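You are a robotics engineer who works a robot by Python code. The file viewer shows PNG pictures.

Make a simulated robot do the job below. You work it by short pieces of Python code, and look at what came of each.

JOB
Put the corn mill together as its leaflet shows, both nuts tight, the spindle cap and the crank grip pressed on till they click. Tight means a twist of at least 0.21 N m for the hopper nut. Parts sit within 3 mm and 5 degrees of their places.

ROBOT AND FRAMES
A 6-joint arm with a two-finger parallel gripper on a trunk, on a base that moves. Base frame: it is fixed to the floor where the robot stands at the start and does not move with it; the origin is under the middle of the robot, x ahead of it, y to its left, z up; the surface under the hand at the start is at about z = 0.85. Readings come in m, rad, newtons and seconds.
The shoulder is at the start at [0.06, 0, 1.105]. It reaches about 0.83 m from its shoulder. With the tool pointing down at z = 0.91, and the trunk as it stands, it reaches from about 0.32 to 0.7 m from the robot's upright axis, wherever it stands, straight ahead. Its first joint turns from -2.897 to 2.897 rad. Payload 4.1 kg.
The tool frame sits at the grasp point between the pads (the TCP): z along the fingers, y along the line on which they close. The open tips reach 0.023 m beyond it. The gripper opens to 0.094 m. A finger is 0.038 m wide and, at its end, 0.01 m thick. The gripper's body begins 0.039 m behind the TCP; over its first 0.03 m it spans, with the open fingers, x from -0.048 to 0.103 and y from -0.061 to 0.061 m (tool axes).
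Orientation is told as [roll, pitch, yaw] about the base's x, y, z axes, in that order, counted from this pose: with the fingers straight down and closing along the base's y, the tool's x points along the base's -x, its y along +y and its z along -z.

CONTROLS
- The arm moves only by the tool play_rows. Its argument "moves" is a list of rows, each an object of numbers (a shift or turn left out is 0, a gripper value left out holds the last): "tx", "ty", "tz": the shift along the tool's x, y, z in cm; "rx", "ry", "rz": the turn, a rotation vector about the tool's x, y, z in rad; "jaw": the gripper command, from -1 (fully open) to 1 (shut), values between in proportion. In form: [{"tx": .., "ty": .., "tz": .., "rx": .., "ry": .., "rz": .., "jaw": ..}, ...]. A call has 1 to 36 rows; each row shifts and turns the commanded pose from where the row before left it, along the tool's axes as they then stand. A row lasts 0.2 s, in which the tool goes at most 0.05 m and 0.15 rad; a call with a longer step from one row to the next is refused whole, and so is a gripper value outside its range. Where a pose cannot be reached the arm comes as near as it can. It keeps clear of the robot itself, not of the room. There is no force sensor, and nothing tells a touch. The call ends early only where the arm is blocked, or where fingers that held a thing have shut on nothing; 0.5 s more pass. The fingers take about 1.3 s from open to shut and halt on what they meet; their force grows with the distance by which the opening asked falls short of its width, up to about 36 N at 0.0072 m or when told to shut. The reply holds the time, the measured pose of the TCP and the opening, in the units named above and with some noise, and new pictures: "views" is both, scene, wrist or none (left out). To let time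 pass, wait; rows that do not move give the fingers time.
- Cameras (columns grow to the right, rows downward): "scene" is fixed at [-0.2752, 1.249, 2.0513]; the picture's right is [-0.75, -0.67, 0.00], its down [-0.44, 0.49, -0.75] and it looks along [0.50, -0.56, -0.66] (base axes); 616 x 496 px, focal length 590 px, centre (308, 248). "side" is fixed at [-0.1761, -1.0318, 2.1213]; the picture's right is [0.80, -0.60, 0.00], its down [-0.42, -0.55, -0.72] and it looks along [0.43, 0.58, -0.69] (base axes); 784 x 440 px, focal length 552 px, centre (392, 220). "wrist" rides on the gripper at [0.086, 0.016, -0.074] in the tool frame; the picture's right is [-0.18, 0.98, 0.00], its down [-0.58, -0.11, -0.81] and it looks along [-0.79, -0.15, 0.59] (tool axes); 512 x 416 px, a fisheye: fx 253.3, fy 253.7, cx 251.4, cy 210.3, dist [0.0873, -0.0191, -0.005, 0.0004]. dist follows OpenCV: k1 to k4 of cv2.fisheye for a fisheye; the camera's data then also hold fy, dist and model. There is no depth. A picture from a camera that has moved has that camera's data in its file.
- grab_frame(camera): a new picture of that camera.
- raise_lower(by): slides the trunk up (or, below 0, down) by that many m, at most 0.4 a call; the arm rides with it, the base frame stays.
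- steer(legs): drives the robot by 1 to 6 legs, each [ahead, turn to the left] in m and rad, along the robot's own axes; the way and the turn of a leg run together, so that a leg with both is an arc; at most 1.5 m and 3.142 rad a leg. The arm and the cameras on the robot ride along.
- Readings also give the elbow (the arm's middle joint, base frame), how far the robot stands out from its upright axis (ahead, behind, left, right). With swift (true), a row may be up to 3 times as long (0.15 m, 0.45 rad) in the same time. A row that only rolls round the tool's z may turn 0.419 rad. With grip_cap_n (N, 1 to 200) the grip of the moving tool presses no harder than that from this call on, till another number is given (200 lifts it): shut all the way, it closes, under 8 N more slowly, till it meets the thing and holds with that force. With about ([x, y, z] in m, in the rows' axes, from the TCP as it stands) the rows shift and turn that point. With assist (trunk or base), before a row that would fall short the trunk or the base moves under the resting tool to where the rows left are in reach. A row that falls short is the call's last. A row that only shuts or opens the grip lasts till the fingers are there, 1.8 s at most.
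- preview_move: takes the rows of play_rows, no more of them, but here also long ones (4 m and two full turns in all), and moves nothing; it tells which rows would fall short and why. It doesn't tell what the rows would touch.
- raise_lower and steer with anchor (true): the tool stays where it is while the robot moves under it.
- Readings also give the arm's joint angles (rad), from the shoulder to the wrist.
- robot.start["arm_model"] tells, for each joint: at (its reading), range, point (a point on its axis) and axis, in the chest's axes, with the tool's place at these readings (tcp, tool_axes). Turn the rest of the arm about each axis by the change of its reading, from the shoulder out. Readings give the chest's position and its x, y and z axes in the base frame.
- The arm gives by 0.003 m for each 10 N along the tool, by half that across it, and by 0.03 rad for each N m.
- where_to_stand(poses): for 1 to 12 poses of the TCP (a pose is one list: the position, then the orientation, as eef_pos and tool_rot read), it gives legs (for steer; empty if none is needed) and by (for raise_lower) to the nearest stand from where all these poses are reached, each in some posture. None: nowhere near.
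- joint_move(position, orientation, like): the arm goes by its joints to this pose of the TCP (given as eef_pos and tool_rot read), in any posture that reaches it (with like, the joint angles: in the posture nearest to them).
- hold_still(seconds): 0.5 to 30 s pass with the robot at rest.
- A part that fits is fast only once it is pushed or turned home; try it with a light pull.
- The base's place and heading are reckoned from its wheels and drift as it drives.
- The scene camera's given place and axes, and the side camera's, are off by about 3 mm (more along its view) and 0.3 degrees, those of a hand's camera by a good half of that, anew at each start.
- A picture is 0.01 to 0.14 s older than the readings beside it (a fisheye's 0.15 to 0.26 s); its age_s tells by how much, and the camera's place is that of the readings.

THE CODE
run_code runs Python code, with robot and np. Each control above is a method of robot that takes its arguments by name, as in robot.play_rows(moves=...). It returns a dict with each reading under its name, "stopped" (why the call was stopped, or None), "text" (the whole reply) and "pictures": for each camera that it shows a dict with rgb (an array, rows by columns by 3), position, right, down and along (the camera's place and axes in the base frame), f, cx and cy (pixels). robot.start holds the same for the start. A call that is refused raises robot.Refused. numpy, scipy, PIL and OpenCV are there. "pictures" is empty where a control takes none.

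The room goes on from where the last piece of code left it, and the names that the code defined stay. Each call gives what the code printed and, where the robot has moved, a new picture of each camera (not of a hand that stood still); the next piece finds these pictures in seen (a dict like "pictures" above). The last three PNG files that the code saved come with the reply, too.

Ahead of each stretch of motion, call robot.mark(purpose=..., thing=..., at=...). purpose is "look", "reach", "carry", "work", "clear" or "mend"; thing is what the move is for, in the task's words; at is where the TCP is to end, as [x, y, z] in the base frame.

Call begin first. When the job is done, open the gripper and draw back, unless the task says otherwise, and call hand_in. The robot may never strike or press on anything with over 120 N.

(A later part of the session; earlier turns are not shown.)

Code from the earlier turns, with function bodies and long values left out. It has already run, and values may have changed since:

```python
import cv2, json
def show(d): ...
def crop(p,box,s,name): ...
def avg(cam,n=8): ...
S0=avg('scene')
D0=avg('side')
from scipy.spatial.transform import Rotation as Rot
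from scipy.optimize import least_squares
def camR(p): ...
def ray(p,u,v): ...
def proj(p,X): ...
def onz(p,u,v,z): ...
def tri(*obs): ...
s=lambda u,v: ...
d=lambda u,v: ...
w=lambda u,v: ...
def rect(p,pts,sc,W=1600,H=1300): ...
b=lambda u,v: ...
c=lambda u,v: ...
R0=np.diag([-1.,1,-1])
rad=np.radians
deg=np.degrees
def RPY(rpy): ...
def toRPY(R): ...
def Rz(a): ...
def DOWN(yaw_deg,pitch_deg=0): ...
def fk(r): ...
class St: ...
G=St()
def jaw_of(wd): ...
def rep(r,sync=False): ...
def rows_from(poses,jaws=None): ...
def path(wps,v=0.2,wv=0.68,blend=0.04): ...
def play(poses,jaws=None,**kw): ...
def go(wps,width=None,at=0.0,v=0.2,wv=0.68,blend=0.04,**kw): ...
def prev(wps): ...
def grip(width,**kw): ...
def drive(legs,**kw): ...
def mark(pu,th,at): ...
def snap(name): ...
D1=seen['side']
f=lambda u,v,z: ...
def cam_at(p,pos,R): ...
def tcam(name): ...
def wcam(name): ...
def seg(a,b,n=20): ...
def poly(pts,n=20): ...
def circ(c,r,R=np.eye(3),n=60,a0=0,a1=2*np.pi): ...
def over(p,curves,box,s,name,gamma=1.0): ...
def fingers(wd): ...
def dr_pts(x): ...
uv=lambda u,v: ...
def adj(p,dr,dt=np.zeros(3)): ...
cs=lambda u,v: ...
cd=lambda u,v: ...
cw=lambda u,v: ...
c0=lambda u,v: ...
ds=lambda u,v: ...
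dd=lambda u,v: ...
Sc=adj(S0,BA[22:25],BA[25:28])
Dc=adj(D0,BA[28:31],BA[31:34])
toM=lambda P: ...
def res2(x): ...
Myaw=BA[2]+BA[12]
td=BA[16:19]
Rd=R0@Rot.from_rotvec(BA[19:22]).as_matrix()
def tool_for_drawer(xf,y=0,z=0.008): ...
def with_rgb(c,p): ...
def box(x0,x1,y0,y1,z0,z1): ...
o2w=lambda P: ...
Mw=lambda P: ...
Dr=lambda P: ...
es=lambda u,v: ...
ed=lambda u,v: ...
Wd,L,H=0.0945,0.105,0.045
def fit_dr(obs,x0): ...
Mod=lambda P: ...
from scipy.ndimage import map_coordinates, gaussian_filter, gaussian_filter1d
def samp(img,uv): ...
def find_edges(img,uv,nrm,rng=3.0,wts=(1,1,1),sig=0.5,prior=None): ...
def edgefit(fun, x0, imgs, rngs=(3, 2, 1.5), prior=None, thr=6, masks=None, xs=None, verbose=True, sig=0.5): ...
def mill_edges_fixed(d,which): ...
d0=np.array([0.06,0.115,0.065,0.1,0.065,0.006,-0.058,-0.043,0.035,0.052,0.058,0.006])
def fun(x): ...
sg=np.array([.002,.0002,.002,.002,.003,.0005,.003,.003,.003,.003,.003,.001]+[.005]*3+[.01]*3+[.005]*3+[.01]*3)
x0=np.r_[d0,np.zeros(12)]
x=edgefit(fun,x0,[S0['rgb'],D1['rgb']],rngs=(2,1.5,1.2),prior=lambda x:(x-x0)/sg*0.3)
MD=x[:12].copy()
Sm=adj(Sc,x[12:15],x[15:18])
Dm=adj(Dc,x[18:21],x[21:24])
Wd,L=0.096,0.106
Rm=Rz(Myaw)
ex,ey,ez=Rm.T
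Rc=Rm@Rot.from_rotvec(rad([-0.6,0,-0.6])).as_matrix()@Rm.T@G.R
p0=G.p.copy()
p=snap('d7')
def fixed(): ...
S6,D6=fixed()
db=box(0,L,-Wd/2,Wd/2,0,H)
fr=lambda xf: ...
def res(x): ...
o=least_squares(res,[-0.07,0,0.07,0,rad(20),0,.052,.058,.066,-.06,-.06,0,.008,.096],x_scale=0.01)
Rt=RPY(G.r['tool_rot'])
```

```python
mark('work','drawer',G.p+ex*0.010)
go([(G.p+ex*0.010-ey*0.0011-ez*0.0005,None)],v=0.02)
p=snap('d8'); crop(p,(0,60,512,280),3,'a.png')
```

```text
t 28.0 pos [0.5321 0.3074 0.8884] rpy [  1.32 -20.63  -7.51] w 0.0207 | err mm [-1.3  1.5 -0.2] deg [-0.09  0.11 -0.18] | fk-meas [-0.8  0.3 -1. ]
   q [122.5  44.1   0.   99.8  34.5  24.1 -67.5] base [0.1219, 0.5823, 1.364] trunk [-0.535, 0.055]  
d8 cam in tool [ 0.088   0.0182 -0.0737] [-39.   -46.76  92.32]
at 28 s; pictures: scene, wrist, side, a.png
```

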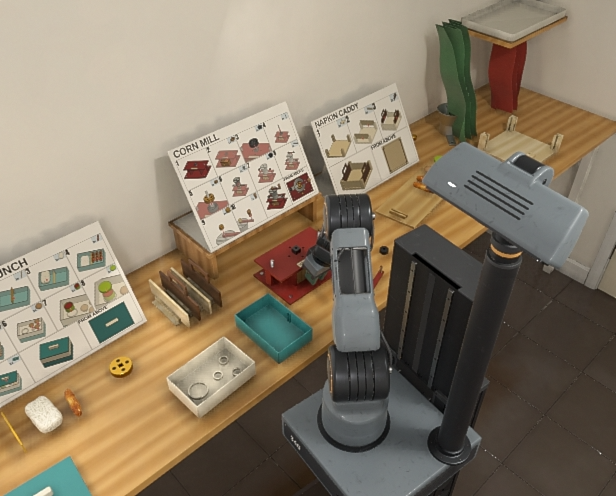

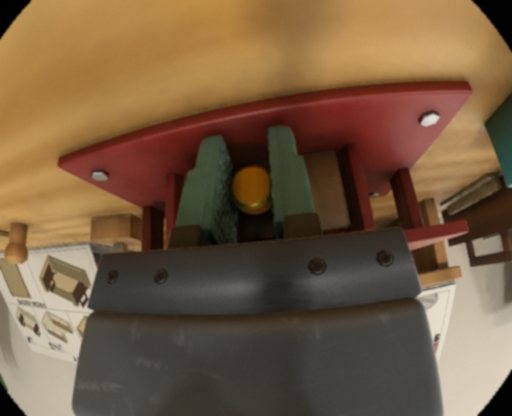

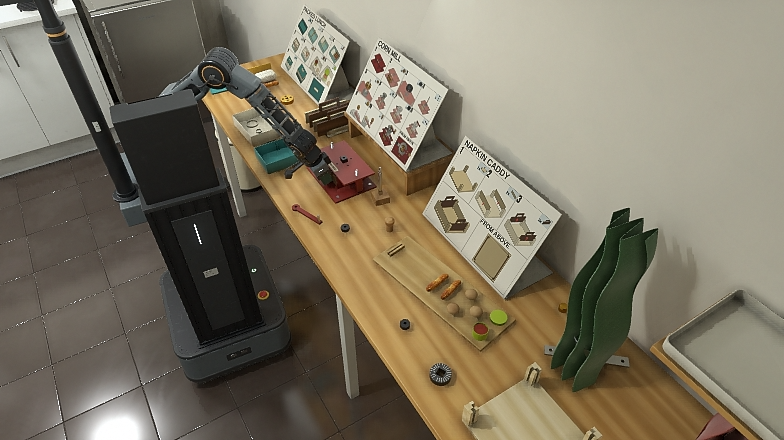

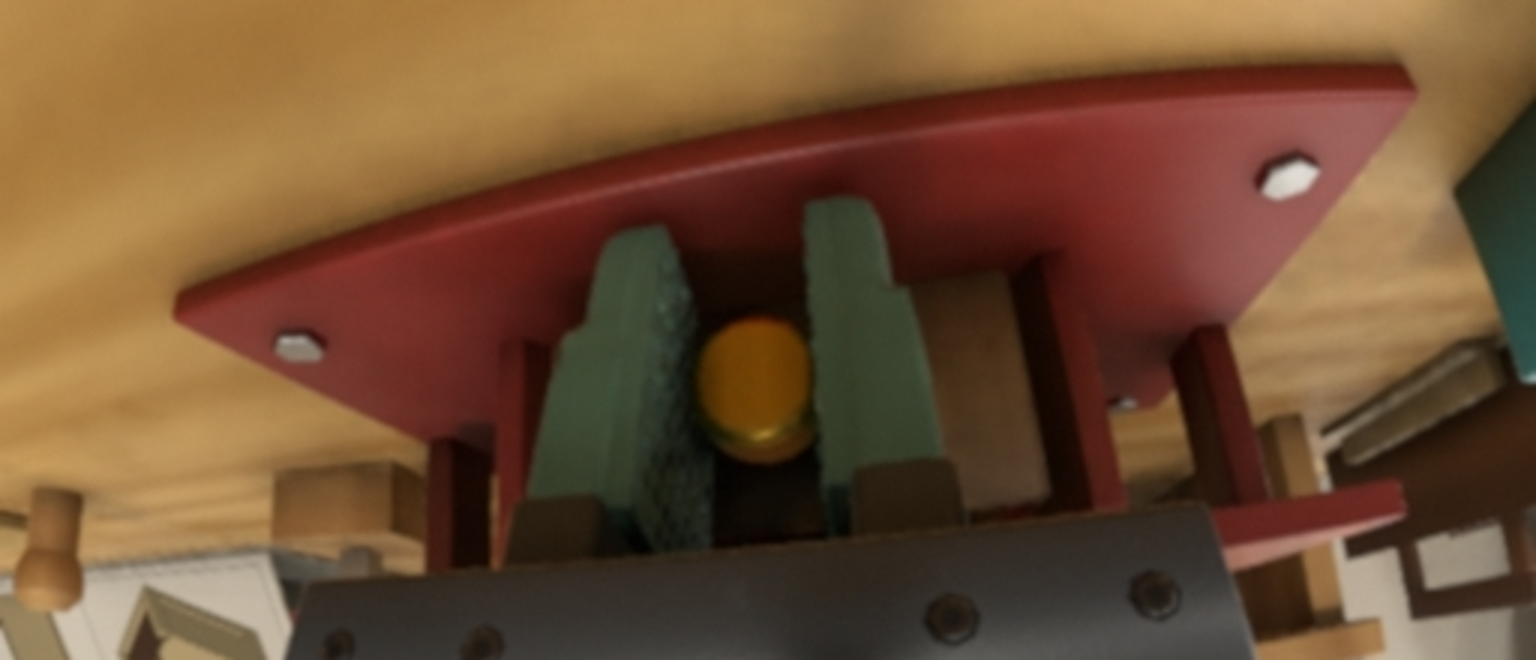

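```python
x7=o.x.copy()
def pnp(name,obs,x0):
    def res(x):
        c_=tcam(name); R=R0@Rot.from_rotvec(x[3:6]).as_matrix()
        return np.concatenate([proj(c_,x[:3]+R@np.array(P))-[m[0]/3,60+m[1]/3] for P,m in obs])
    o=least_squares(res,x0,x_scale=0.01); R=R0@Rot.from_rotvec(o.x[3:6]).as_matrix(); print(name,'tcp in mill',-R.T@o.x[:3]*1e3,deg(o.x[3:]),np.round(o.fun,1))
PP=[[-.1,-.115,.006],[-.1,.115,.006],[-.1,-.115,0],[-.1,.115,0],[-.0566,.0595,.006],[-.0566,-.0595,.006],[-.06,.115,.0665],[-.06,.115,.0605]]
pnp('d7',list(zip(PP,[(200,335),(1391,125),(206,313),(1375,97),(1053,272),(516,361),(1379,522),(1369,492)])),x7[:6])
pnp('d8',list(zip(PP,[(172,318),(1420,94),(178,294),(1403,64),(1065,251),(501,343),(1408,512),(1399,481)])),x7[:6])
```

```text
d7 tcp in mill [-94.4672   2.4858  37.3462] [-0.2171 21.6261  2.3396] [ 0.3  0.7 -0.6  0.4 -0.2 -0.4  0.2  0.2 -0.4  0.1 -0.2 -0.8 -0.1 -0.   1.1 -0.2]
d8 tcp in mill [-85.5865   1.2275  37.552 ] [-0.1859 21.739   2.2712] [ 0.2  0.5 -0.5  0.1 -0.1 -0.3  0.1  0.4 -0.2 -0.4 -0.1 -0.2 -0.1  0.2  0.7 -0.2]
at 28 s; pictures: none, as the robot has not moved
```

```python
go([(G.p+ex*0.0025,None)],v=0.02)
p=snap('d9')
def flow(a,b,pts):
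    A=cv2.cvtColor(np.uint8(G.V[a]['rgb']),cv2.COLOR_RGB2GRAY); B=cv2.cvtColor(np.uint8(G.V[b]['rgb']),cv2.COLOR_RGB2GRAY)
    pts=np.float32(pts).reshape(-1,1,2); q,st,er=cv2.calcOpticalFlowPyrLK(A,B,pts,None,winSize=(17,17),maxLevel=1); return (q-pts).reshape(-1,2)
print(flow('d8','d9',[(60,163),(100,176),(470,88),(430,119),(334,152)]))
```

```text
t 28.5 pos [0.5322 0.3074 0.8884] rpy [  1.38 -20.51  -7.51] w 0.0207 | err mm [-3.7  1.7 -0.2] deg [-0.03  0.22 -0.16] | fk-meas [-0.1  0.5 -0.4]
   q [122.4  44.2   0.   99.6  34.2  24.3 -67.1] base [0.1219, 0.5823, 1.364] trunk [-0.535, 0.055]  
d9 cam in tool [ 0.0881  0.0181 -0.0737] [-39.06 -46.75  92.33]
[[-0.0785  0.0558]
 [-0.064   0.1363]
 [-0.3788 -0.476 ]
 [-0.0744 -0.3365]
 [ 0.0053 -0.0592]]
at 29 s; pictures: scene, wrist, side
```

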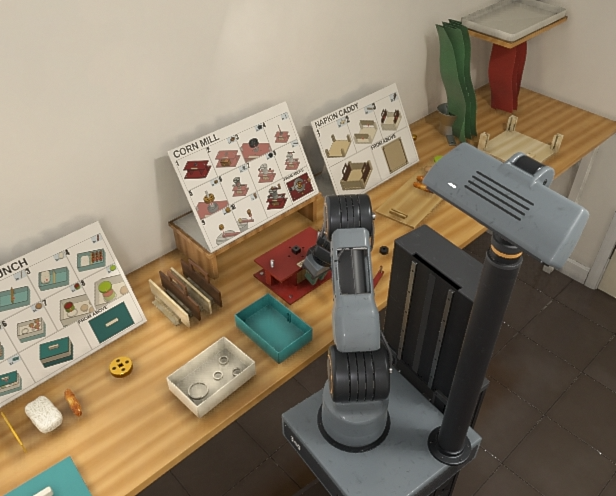

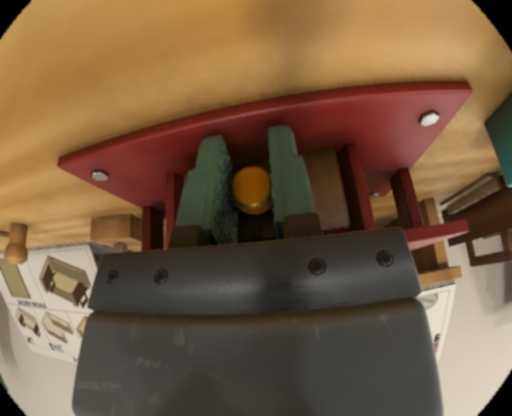

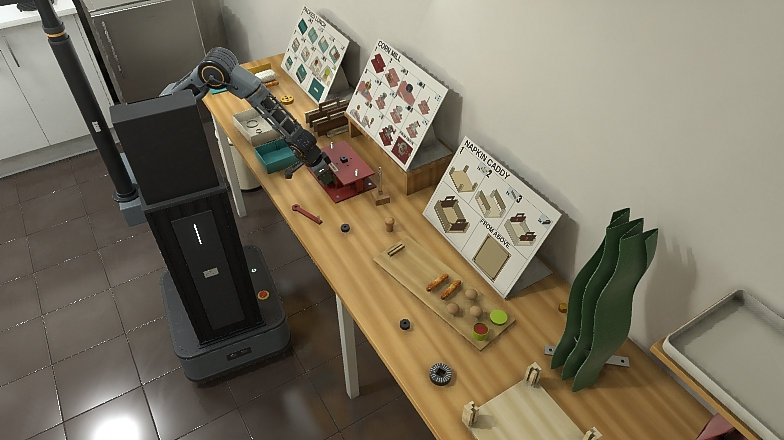

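```python
pe=Mod([-0.09,0,0.175])
mark('clear','drawer',pe)
play([(G.p-ex*0.003,G.R)],[jaw_of(0.06)])
go([(G.p-ex*0.03+ez*0.02,None,0.08),(Mod([-0.115,0,0.11]),DOWN(-5,-10)),(pe,DOWN(-5))],width=0.094,at=0.3)
p=snap('m0'); crop(p,(80,20,440,260),4.5,'a.png')
```

```text
t 29.4 pos [0.5322 0.3071 0.8881] rpy [  1.49 -20.45  -7.16] w 0.0596 | err mm [-0.7  1.1 -0.5] deg [0.09 0.26 0.22] | fk-meas [-0.5  0.2 -0.5]
   q [122.5  44.2   0.   99.5  33.8  24.6 -67.1] base [0.1219, 0.5823, 1.364] trunk [-0.535, 0.055]  
t 31.4 pos [0.5279 0.3079 1.0276] rpy [-0.23  0.17 -5.16] w 0.0936 | err mm [ 1.2  0.1 -0.8] deg [-0.21  0.19 -0.16] | fk-meas [1.1 1.  1.1]
   q [118.1  34.3   0.   85.7  -0.2  60.  -34.9] base [0.1219, 0.5823, 1.364] trunk [-0.535, 0.055]  
m0 cam in tool [ 0.0871  0.0174 -0.075 ] [-38.96 -46.77  92.34]
at 31 s; pictures: scene, wrist, side, a.png
```

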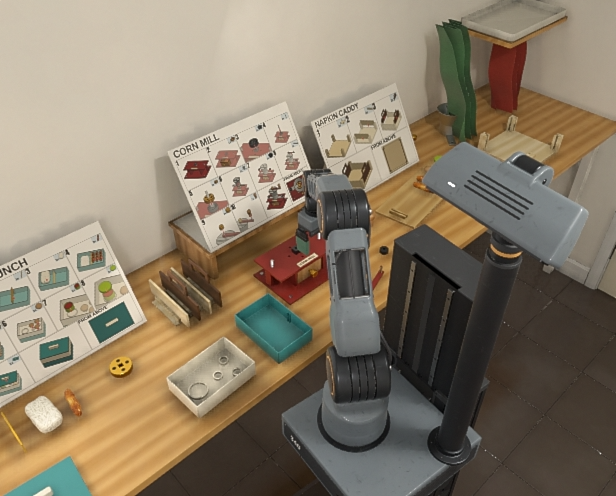

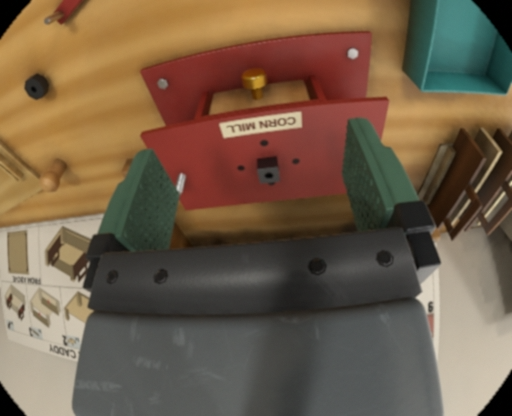

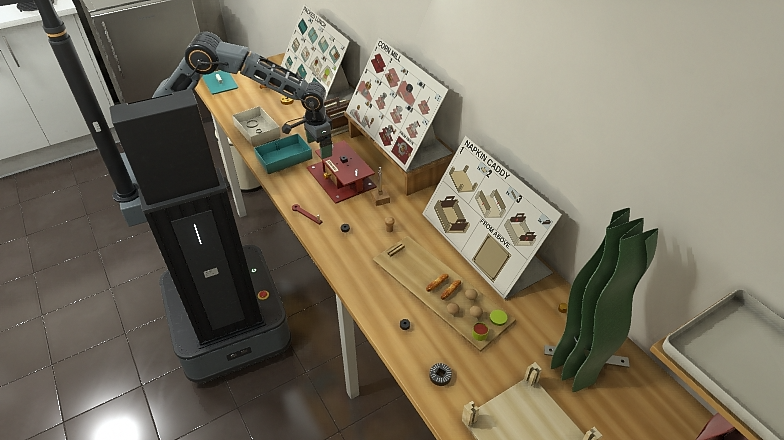

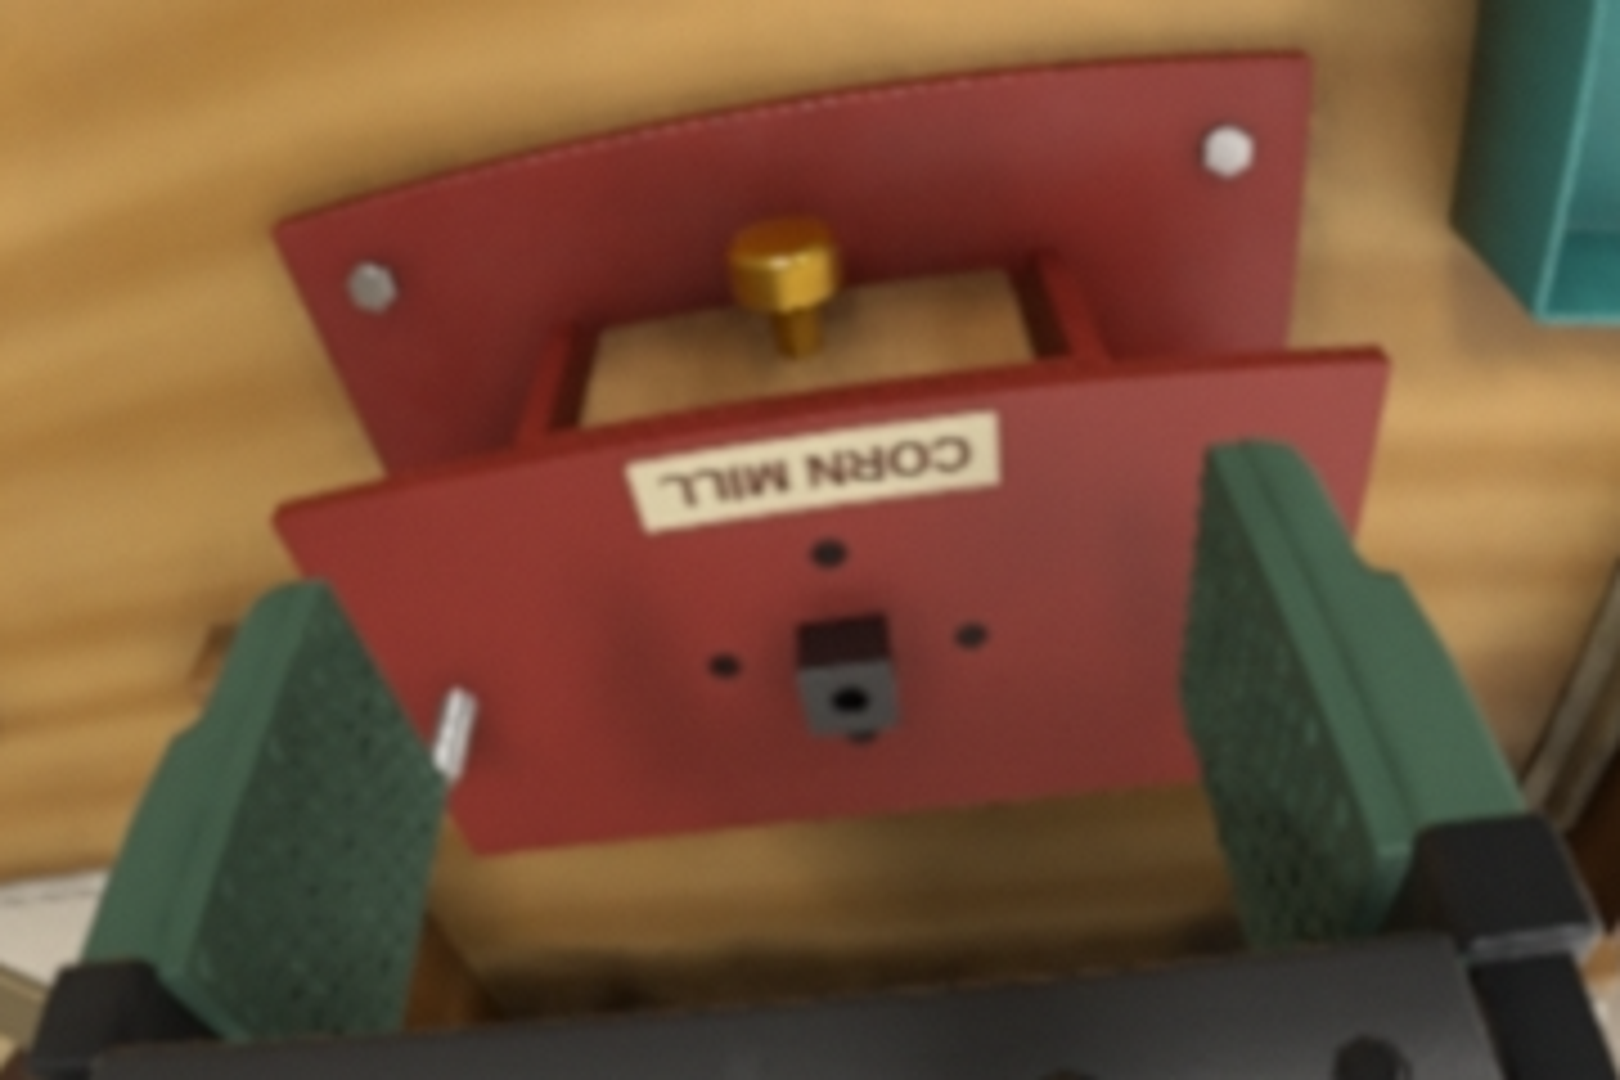

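```python
def hit_box(C,X,lo,hi):
    d=X-C; d=np.where(np.abs(d)<1e-12,1e-12,d); t1=(np.array(lo)-C)/d; t2=(np.array(hi)-C)/d
    tn=np.minimum(t1,t2).max(-1); tf=np.maximum(t1,t2).min(-1); return (tn<tf)&(tn<1)&(tf>0)
def hull_mask(cam,ptsets,dil=4,base=None):
    m=np.zeros(cam['rgb'].shape[:2],np.uint8) if base is None else base.copy()
    for P in ptsets:
        uv=proj(cam,P); cv2.fillConvexPoly(m,cv2.convexHull(np.int32(np.round(uv))),1)
    return cv2.dilate(m,np.ones((2*dil+1,2*dil+1),np.uint8))==0
def hand_mask(name,held=(),dil=4):
    c_=tcam(name); wd=c_['r']['grip_width']; m=np.zeros((416,512),np.uint8)
    cv2.fillPoly(m,[np.int32([[98,253],[403,226],[424,296],[447,416],[68,416],[84,308]])],1)
    yy,xx=np.mgrid[:416,:512]; m[np.hypot(xx-251,yy-210)>298]=1
    S=list(held)
    for sg in (1,-1):
        S+=[box(-.019,.019,sg*wd/2,sg*(wd/2+.011),-.03,.023),box(-.019,.019,sg*wd/2,sg*(wd/2+.0135),-.035,.002),box(-.02,.02,sg*(wd/2+.003),sg*(wd/2+.016),-.06,-.027)]
    return hull_mask(c_,S,dil,m)
MK='a b ht c hb tt lx0 lx1 ly dr dq bs bh sx sy'.split()
MP=dict(zip(MK,[0.06,0.115,0.066,0.1,0.006,0.006,-0.056,-0.040,0.035,0.027,0.0035,0.01,0.014,-0.083,0.097]))
def mill_curves(d,C,boss=True):
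    a,b,ht,c,hb,tt,lx0,lx1,ly,dr,dq,bs,bh,sx,sy=[d[k] for k in MK]; e=0.065
    out=[seg([lx0,-ly*.93,ht],[lx0,ly*.93,ht],24),seg([lx1,-ly*.93,ht],[lx1,ly*.93,ht],24),seg([lx0+.002,ly,ht],[lx1-.002,ly,ht],8),seg([lx0+.002,-ly,ht],[lx1-.002,-ly,ht],8)]
    out+=[seg([a,-b*.96,ht-tt*(C[0]>.06)],[a,b*.96,ht-tt*(C[0]>.06)],40)]
    for sg in (1,-1):
        z=ht-tt*(C[1]*sg>.115); out.append(seg([-a*.93,sg*b,z],[a*.93,sg*b,z],24))
        z=hb*(C[1]*sg<.115); out.append(seg([-c*.96,sg*b,z],[e*.93,sg*b,z],30))
    z=hb*(C[0]>-.1); out.append(seg([-c,-b*.96,z],[-c,b*.96,z],50))
    z=ht-tt*(C[0]<-.06); out.append(seg([-a,-b*.96,z],[-a,b*.96,z],50))
    for k in range(4): out.append(circ([dr*np.cos(k*np.pi/2),dr*np.sin(k*np.pi/2),ht],dq,n=12,a1=2*np.pi*11/12))
    if boss:
        z=ht+bh*(C[0]>-.01); out.append(seg([-bs,-bs*.7,z],[-bs,bs*.7,z],8))
        z=ht+bh*(C[0]<.01); out.append(seg([bs,-bs*.7,z],[bs,bs*.7,z],8))
        if C[0]<-.05: out.append(seg([-bs,-bs*.7,ht+bh],[-bs,bs*.7,ht+bh],8))
        for sg in (1,-1):
            z=ht+bh*(C[1]*sg<.03); out.append(seg([-bs*.7,sg*bs,z],[bs*.7,sg*bs,z],8))
    return out
def mill_vis(cv,C,occ=(),boss=True):
    vis=[]
    for i,X in enumerate(cv):
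        v=np.ones(len(X),bool)
        if X[0,2]<0.03:
            v&=~hit_box(C,X,[-.064,-.119,.058],[.064,.119,.068]); v&=~hit_box(C,X,[-.062,-.062,0],[.062,.062,.06]); v&=~hit_box(C,X,[-.02,-.113,0],[.02,.113,.06]); v&=~hit_box(C,X,[-.085,-.015,.015],[-.05,.015,.046])
        for sg in (1,-1): v&=~hit_box(C,X,[-.008,sg*.093-.008,.066],[.008,sg*.093+.008,.095])
        if i<15: v&=~hit_box(C,X,[-.013,-.013,.066],[.013,.013,.083])
        for lo,hi in occ: v&=~hit_box(C,X,lo,hi)
        vis.append(v)
    return vis
def cam_pose(p,x):
    q=dict(p); M=Rot.from_rotvec(x[3:6]).as_matrix()@camR(p); q['right'],q['down'],q['along']=M.T; q['position']=p['position']+x[:3]; return q
def in_frame(p,o,yaw):
    q=dict(p); M=Rz(yaw).T@camR(p); q['right'],q['down'],q['along']=M.T; q['position']=Rz(yaw).T@(p['position']-o); return q
Mo=np.array([0.617,0.2985,0.8505]); Myaw=rad(-5.3)
dheld=[td+db@Rd.T]
views=[('m0',[]),('d7',dheld),('d8',dheld),('d5',dheld)]
cams=[in_frame(wcam(n),Mo,Myaw) for n,_ in views]; masks=[hand_mask(n,h) for n,h in views]
viss=[mill_vis(mill_curves(MP,c_['position']),c_['position']) for c_ in cams]
for j in (1,2):
    for i in range(len(viss[j])):
        if i not in (6,8,9,10): viss[j][i][:]=False
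def fun(x):
    d=dict(zip(MK,x[:15]))
    return [[proj(cam_pose(c_,x[15+6*j:21+6*j]),X[v]) for X,v in zip(mill_curves(d,c_['position']),viss[j]) if v.sum()>2] for j,c_ in enumerate(cams)]
x0=np.r_[[MP[k] for k in MK],np.zeros(6*len(cams))]; sg=np.r_[[.002,.0001,.002,.002,.0003,.0003]+[.003]*9,([.002]*3+[.005]*3)*len(cams)]
x=edgefit(fun,x0,[c_['rgb'] for c_ in cams],rngs=(4,3,2,1.5),prior=lambda x:(x-x0)/sg*0.3,masks=masks)
print({k:round(v*1e3,2) for k,v in zip(MK,x.tolist())}); MP=dict(zip(MK,x[:15]))
for j in range(len(cams)): print(views[j][0],x[15+6*j:18+6*j]*1e3,deg(x[18+6*j:21+6*j]))
c_=cam_pose(cams[0],x[15:21]); over(c_,[X[v] for X,v in zip(mill_curves(MP,c_['position']),viss[0]) if v.sum()>2],(120,20,400,220),5.5,'a.png'); Cm0=c_
```

```text
n [303, 85, 88, 55] rms 0.16
{'a': 58.57, 'b': 114.96, 'ht': 64.44, 'c': 103.46, 'hb': 5.99, 'tt': 4.91, 'lx0': -57.26, 'lx1': -40.43, 'ly': 35.99, 'dr': 28.13, 'dq': 3.37, 'bs': 10.27, 'bh': 14.95, 'sx': -83.0, 'sy': 97.0}
m0 [ 1.1869 -0.3878  1.6324] [-0.2249  0.6348  0.1221]
d7 [-2.0397  0.2416 -1.3094] [-0.2768  0.0734  0.0054]
d8 [-3.4488 -0.3627 -0.8727] [-0.1558  0.079   0.1812]
d5 [-3.3219  0.4389 -0.6244] [-0.2711  0.1321  0.0739]
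at 31 s; pictures: a.png
```

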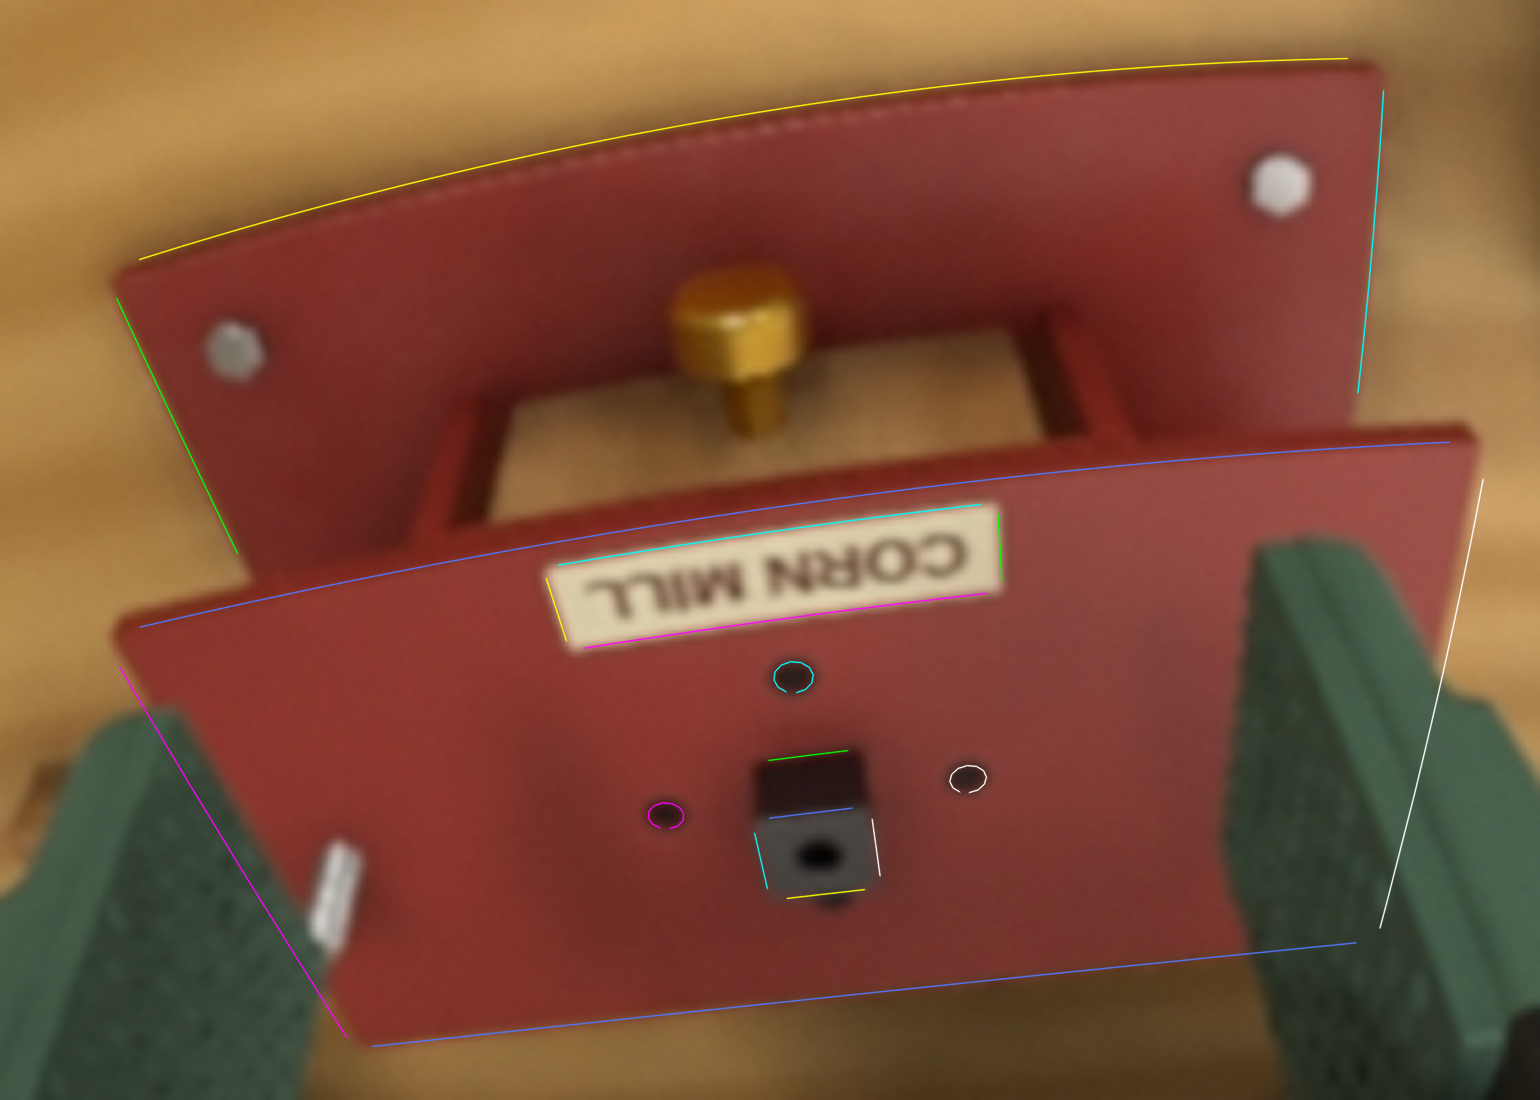

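```python
MP=dict(zip(MK,[0.06,0.115,0.066,0.1,0.006,0.006,-0.056,-0.040,0.035,0.0275,0.0035,0.01,0.014,-0.083,0.097]))
x0[:15]=[MP[k] for k in MK]
keep=viss[0][10].copy(); viss[0][10][:]=False
sg1=sg.copy(); sg1[[0,2,3]]=0.0003
x=edgefit(fun,x0,[c_['rgb'] for c_ in cams],rngs=(4,3,2),prior=lambda x:(x-x0)/sg1*0.3,masks=masks)
viss[0][10]=keep
x=edgefit(fun,x,[c_['rgb'] for c_ in cams],rngs=(2,1.5,1.5),prior=lambda x:(x-x0)/sg*0.3,masks=masks)
print({k:round(v*1e3,2) for k,v in zip(MK,x.tolist())}); MP=dict(zip(MK,x[:15])); print(G.sd[:21]*1e3)
for j in range(len(cams)): print(views[j][0],x[15+6*j:18+6*j]*1e3,deg(x[18+6*j:21+6*j]))
c_=cam_pose(cams[0],x[15:21]); over(c_,[X[v] for X,v in zip(mill_curves(MP,c_['position']),viss[0]) if v.sum()>2],(120,20,400,220),5.5,'a.png'); Cm0=c_
g=lambda u,v,z:onz(Cm0,120+u/5.5,20+v/5.5,z)*1e3
print('drawer corners',g(513,403,.006),g(1008,327,.006),'stud',g(345,853,MP['ht']),'hole',g(820,856,MP['ht']+MP['bh']),g(797,858,MP['ht']+MP['bh']),g(843,854,MP['ht']+MP['bh']))
```

```text
n [255, 86, 88, 54] rms 0.17
n [267, 87, 88, 46] rms 0.12
{'a': 60.49, 'b': 114.99, 'ht': 67.05, 'c': 100.62, 'hb': 6.06, 'tt': 6.69, 'lx0': -56.93, 'lx1': -40.08, 'ly': 35.58, 'dr': 27.83, 'dq': 3.35, 'bs': 10.17, 'bh': 15.14, 'sx': -83.0, 'sy': 97.0}
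[0.1481 0.0486 0.1814 0.1386 0.1369 0.1208 0.1059 0.0866 0.0479 0.0553 0.0301 0.0356 0.0788 1.5    1.5    0.3797 0.1324 0.2251 0.4182 1.2745 0.3372]
m0 [-0.4469 -0.7884 -0.2261] [-0.1641 -0.4138  0.1376]
d7 [ 0.6216 -0.331  -1.1552] [-0.1963  0.0776  0.1016]
d8 [-0.7309 -0.5767 -0.7666] [-0.1228  0.0794  0.2177]
d5 [-0.7629 -0.5778 -0.9014] [-0.1444  0.0686  0.1256]
drawer corners [-55.8571 -47.9677   6.    ] [-55.7749  46.1031   6.    ] stud [ -1.5922 -91.3882  67.0465] hole [ 0.3767  0.2034 82.1905] [ 0.1967 -3.8513 82.1905] [ 0.5501  4.2513 82.1905]
at 31 s; pictures: a.png
```

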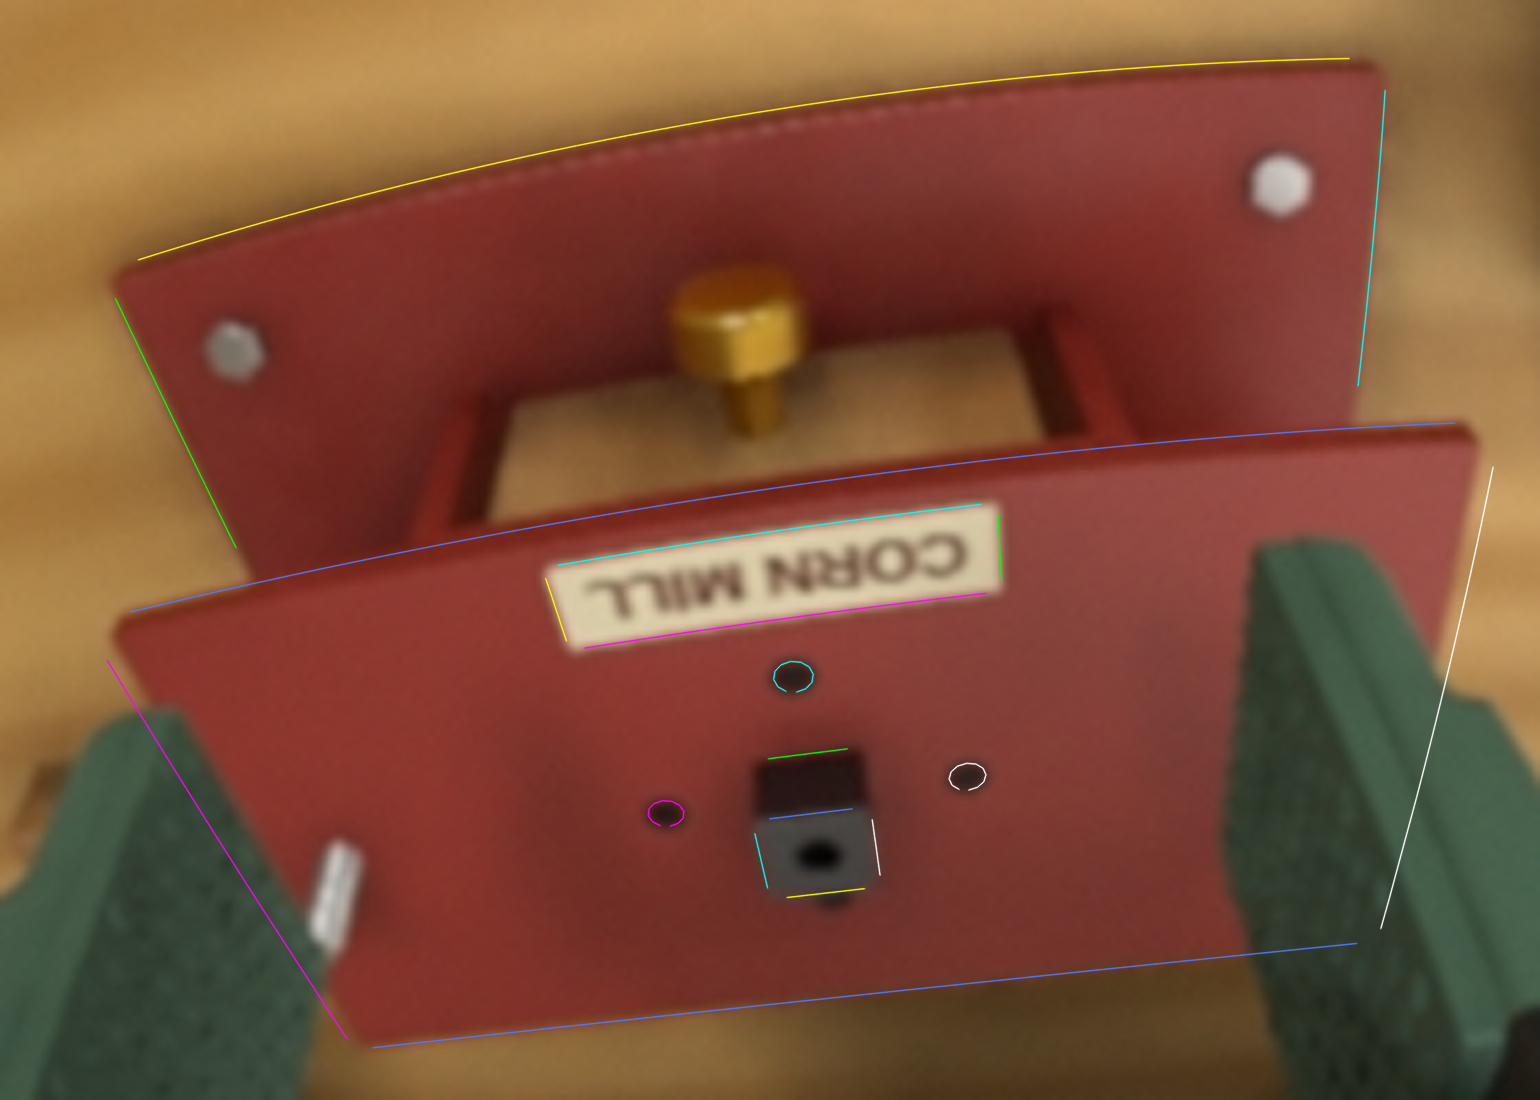

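```python
mark('reach','lower burr',[0.37,-0.51,0.88])
drive([[-0.73,0]])
p=snap('b0'); crop(p,(0,0,512,260),3.2,'a.png')
crop(D0,(420,355,462,395),20,'b.png')
```

```text
t 35.5 pos [ 0.3772 -0.4018  1.0278] rpy [-0.23  0.06 -5.61] w 0.0936 | err mm [0. 0. 0.] deg [0. 0. 0.] | fk-meas [ 0.8 -0.5 -0.8]
   q [118.2  34.3   0.   85.8  -0.2  59.9 -34.9] base [-0.0269, -0.1243, 1.357] trunk [-0.535, 0.055]  
b0 cam in tool [ 0.0876  0.0169 -0.0752] [-39.04 -46.74  92.36]
at 36 s; pictures: scene, wrist, side, a.png, b.png
```

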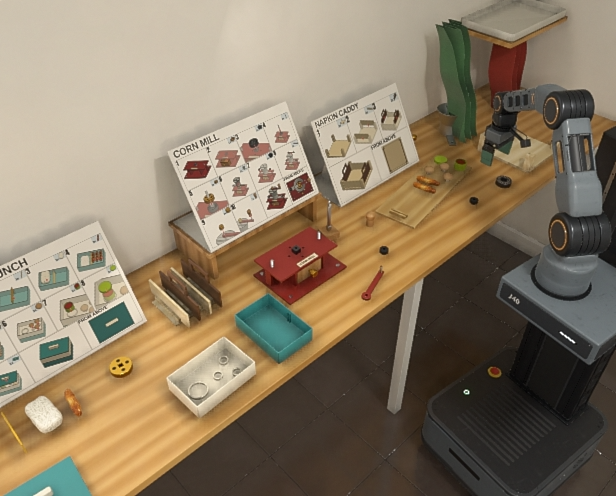

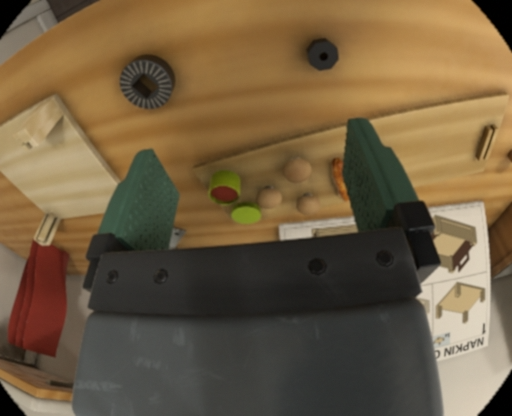

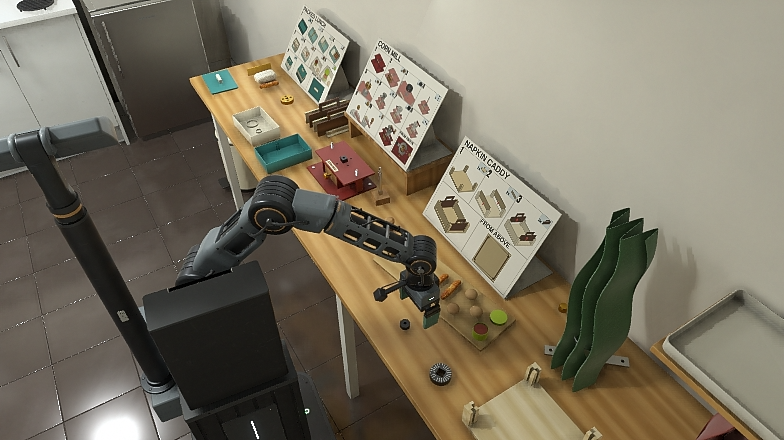

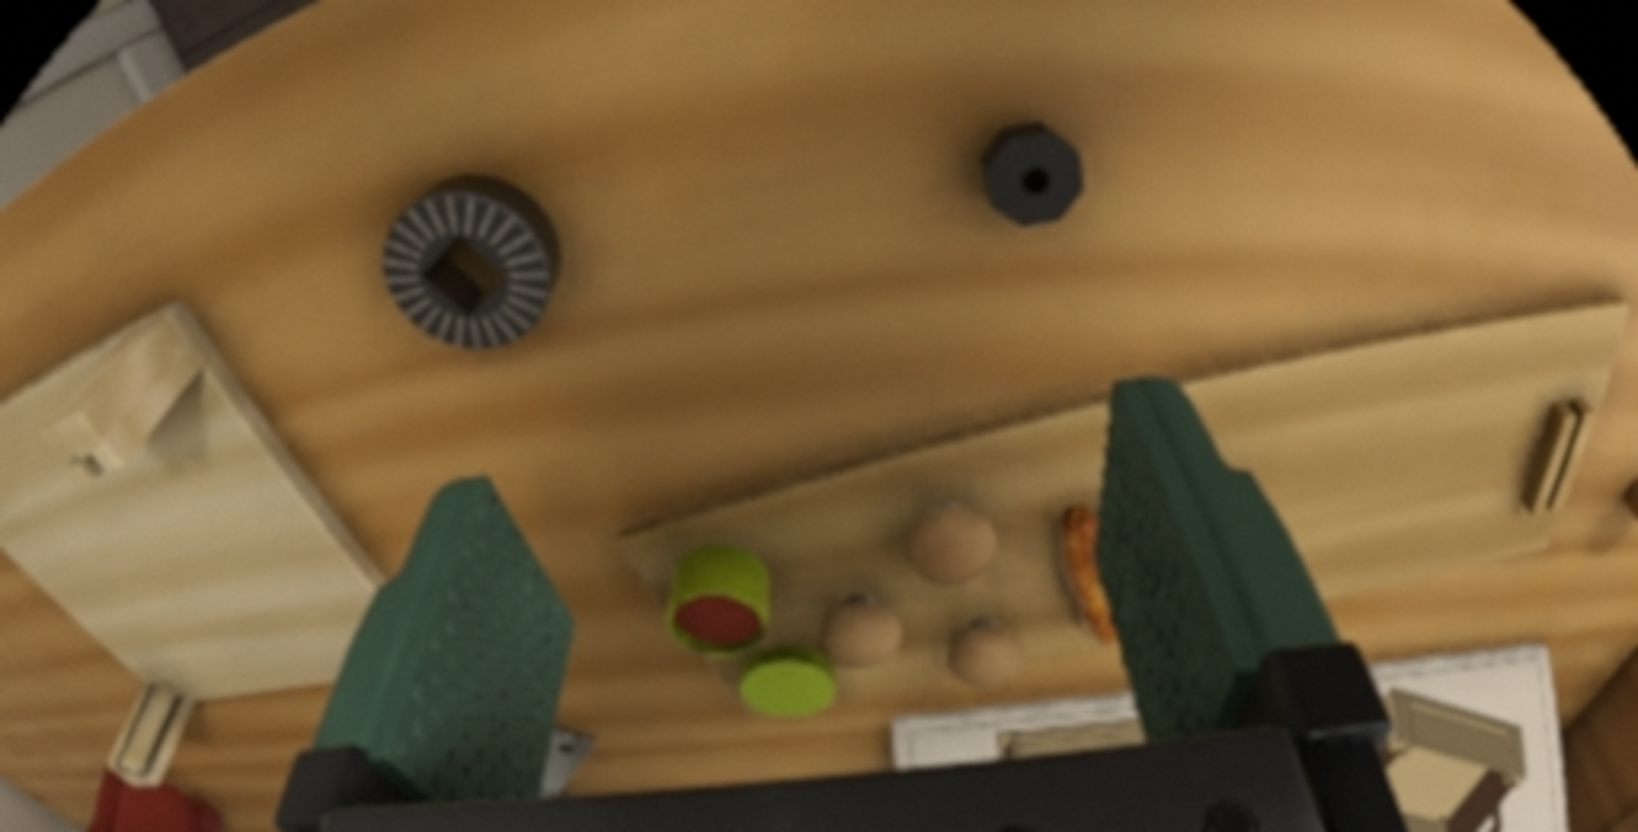

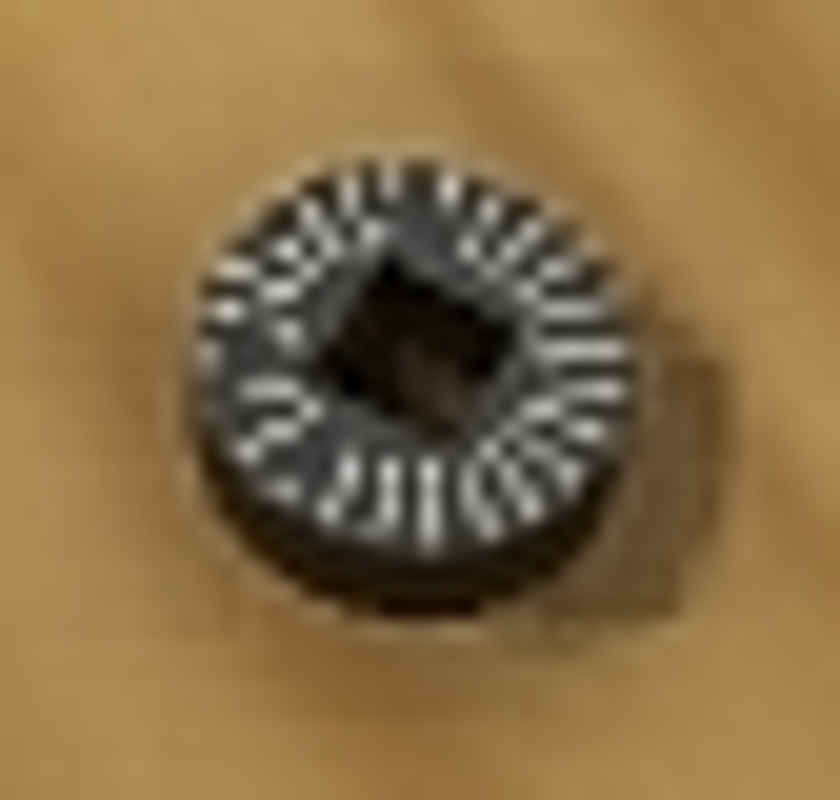

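```python
def cyl_sil(c,r,z0,z1,C,n=24,m=0.12):
    # silhouette of an upright cylinder seen from above: near bottom arc, far top arc, two sides
    a=np.arctan2(C[1]-c[1],C[0]-c[0]); h=np.arccos(min(r/np.hypot(C[0]-c[0],C[1]-c[1]),0.999))
    out=[circ([c[0],c[1],z0],r,n=n,a0=a-h+m,a1=a+h-m),circ([c[0],c[1],z1],r,n=n,a0=a+h+m,a1=a+2*np.pi-h-m)]
    for s_ in (1,-1):
        q=np.array(c[:2])+r*np.array([np.cos(a+s_*h),np.sin(a+s_*h)]); out.append(seg([*q,z0+.1*(z1-z0)],[*q,z1-.1*(z1-z0)],6))
    return out
def sq(c,hs,yaw,n=6,f=0.75):
    return [np.array(c)+seg([hs,-hs*f,0],[hs,hs*f,0],n)@Rz(yaw+k*np.pi/2).T for k in range(4)]
def gam(img,g=0.5): return 255*(np.clip(img,0,255)/255.)**g
p=wcam('b0'); ZT=0.851
Q=[onz(p,u/3.2,v/3.2,ZT+0.015) for u,v in [(423,275),(464,236),(507,277),(469,315)]]; print(Q)
cen=np.mean(Q,0); v_=Q[3]-Q[0]+Q[2]-Q[1]; yw=np.arctan2(v_[1],v_[0]); print(cen,deg(yw))
def disc(x,C): return cyl_sil(x[:2],x[2],ZT,ZT+x[3],C)+sq([x[0],x[1],ZT+x[3]],x[4],x[5])
x=edgefit(lambda x:[[proj(p,X) for X in disc(x,p['position'])]],[cen[0],cen[1],0.028,0.015,0.011,yw],[gam(p['rgb'])],thr=3,xs=[.01]*5+[1]); print(x,deg(x[5])); BU=x
over(p,disc(x,p['position']),(110,45,190,120),12,'a.png',0.6)
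```

```text
[array([ 0.3632, -0.5249,  0.866 ]), array([ 0.3569, -0.5049,  0.866 ]), array([ 0.3747, -0.499 ,  0.866 ]), array([ 0.382 , -0.5181,  0.866 ])]
[ 0.3692 -0.5117  0.866 ] 18.93864950025723
n [82] rms 0.21
[ 0.3685 -0.5108  0.0274  0.0169  0.01    0.3508] 20.098666817244016
at 36 s; pictures: a.png
```

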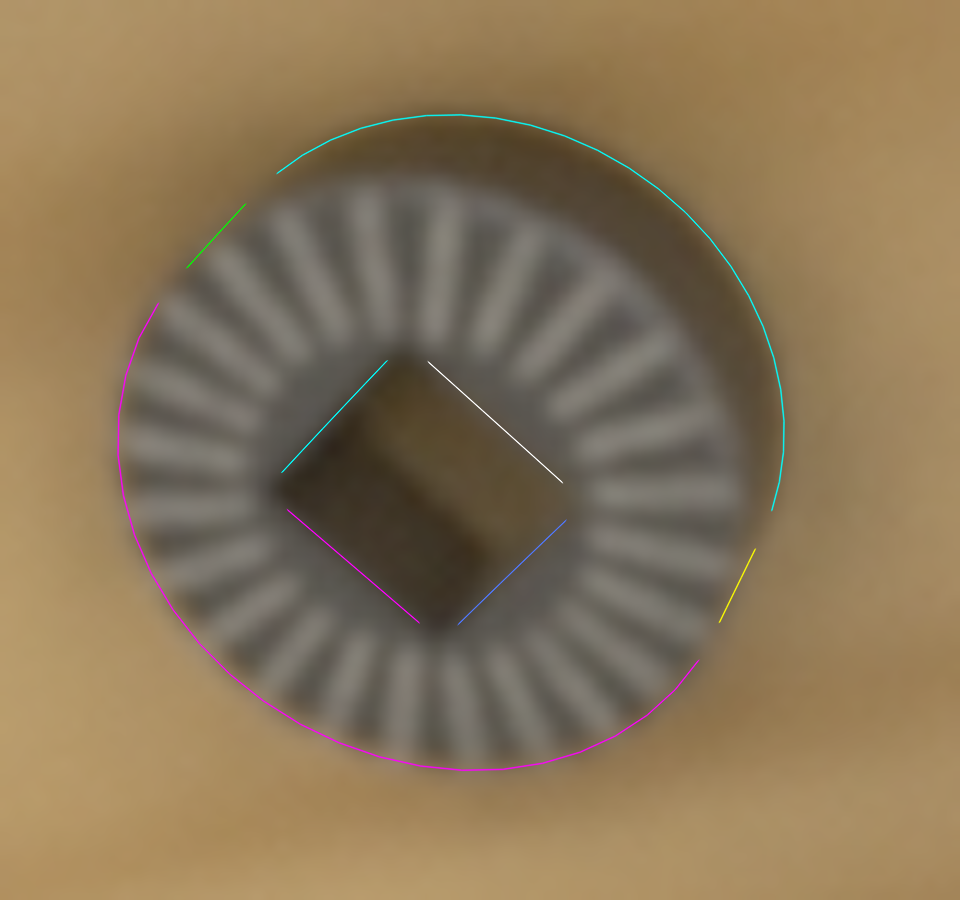

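```python
mark('reach','lower burr',[BU[0],BU[1],0.877])
go([([BU[0],BU[1],0.96],DOWN(20)),([BU[0],BU[1],0.915],None,0.12)],width=0.08)
p=snap('b1'); p=wcam('b1')
x=edgefit(lambda x:[[proj(p,X) for X in disc(x,p['position'])]],BU,[gam(p['rgb'])],rngs=(6,4,2,1.5),thr=3,xs=[.01]*5+[1],masks=[hand_mask('b1')]); print(x,deg(x[5])); BU1=x
over(p,disc(x,p['position']),(170,70,330,200),8,'a.png',0.6)
```

```text
t 38.0 pos [ 0.3684 -0.5101  0.9152] rpy [ 0.06 -0.17 20.17] w 0.0795 | err mm [-0.1  0.7  0.2] deg [ 0.11 -0.14  0.17] | fk-meas [ 1.5 -0.9 -0.5]
   q [126.9  57.6   0.   64.7   0.1  57.7 -69.5] base [-0.0269, -0.1242, 1.357] trunk [-0.535, 0.055]  
b1 cam in tool [ 0.0864  0.0168 -0.0738] [-38.66 -46.69  92.45]
n [83] rms 0.31
[ 0.3674 -0.5114  0.0268  0.0187  0.0099  0.3666] 21.00300291991027
at 38 s; pictures: scene, wrist, side, a.png
```

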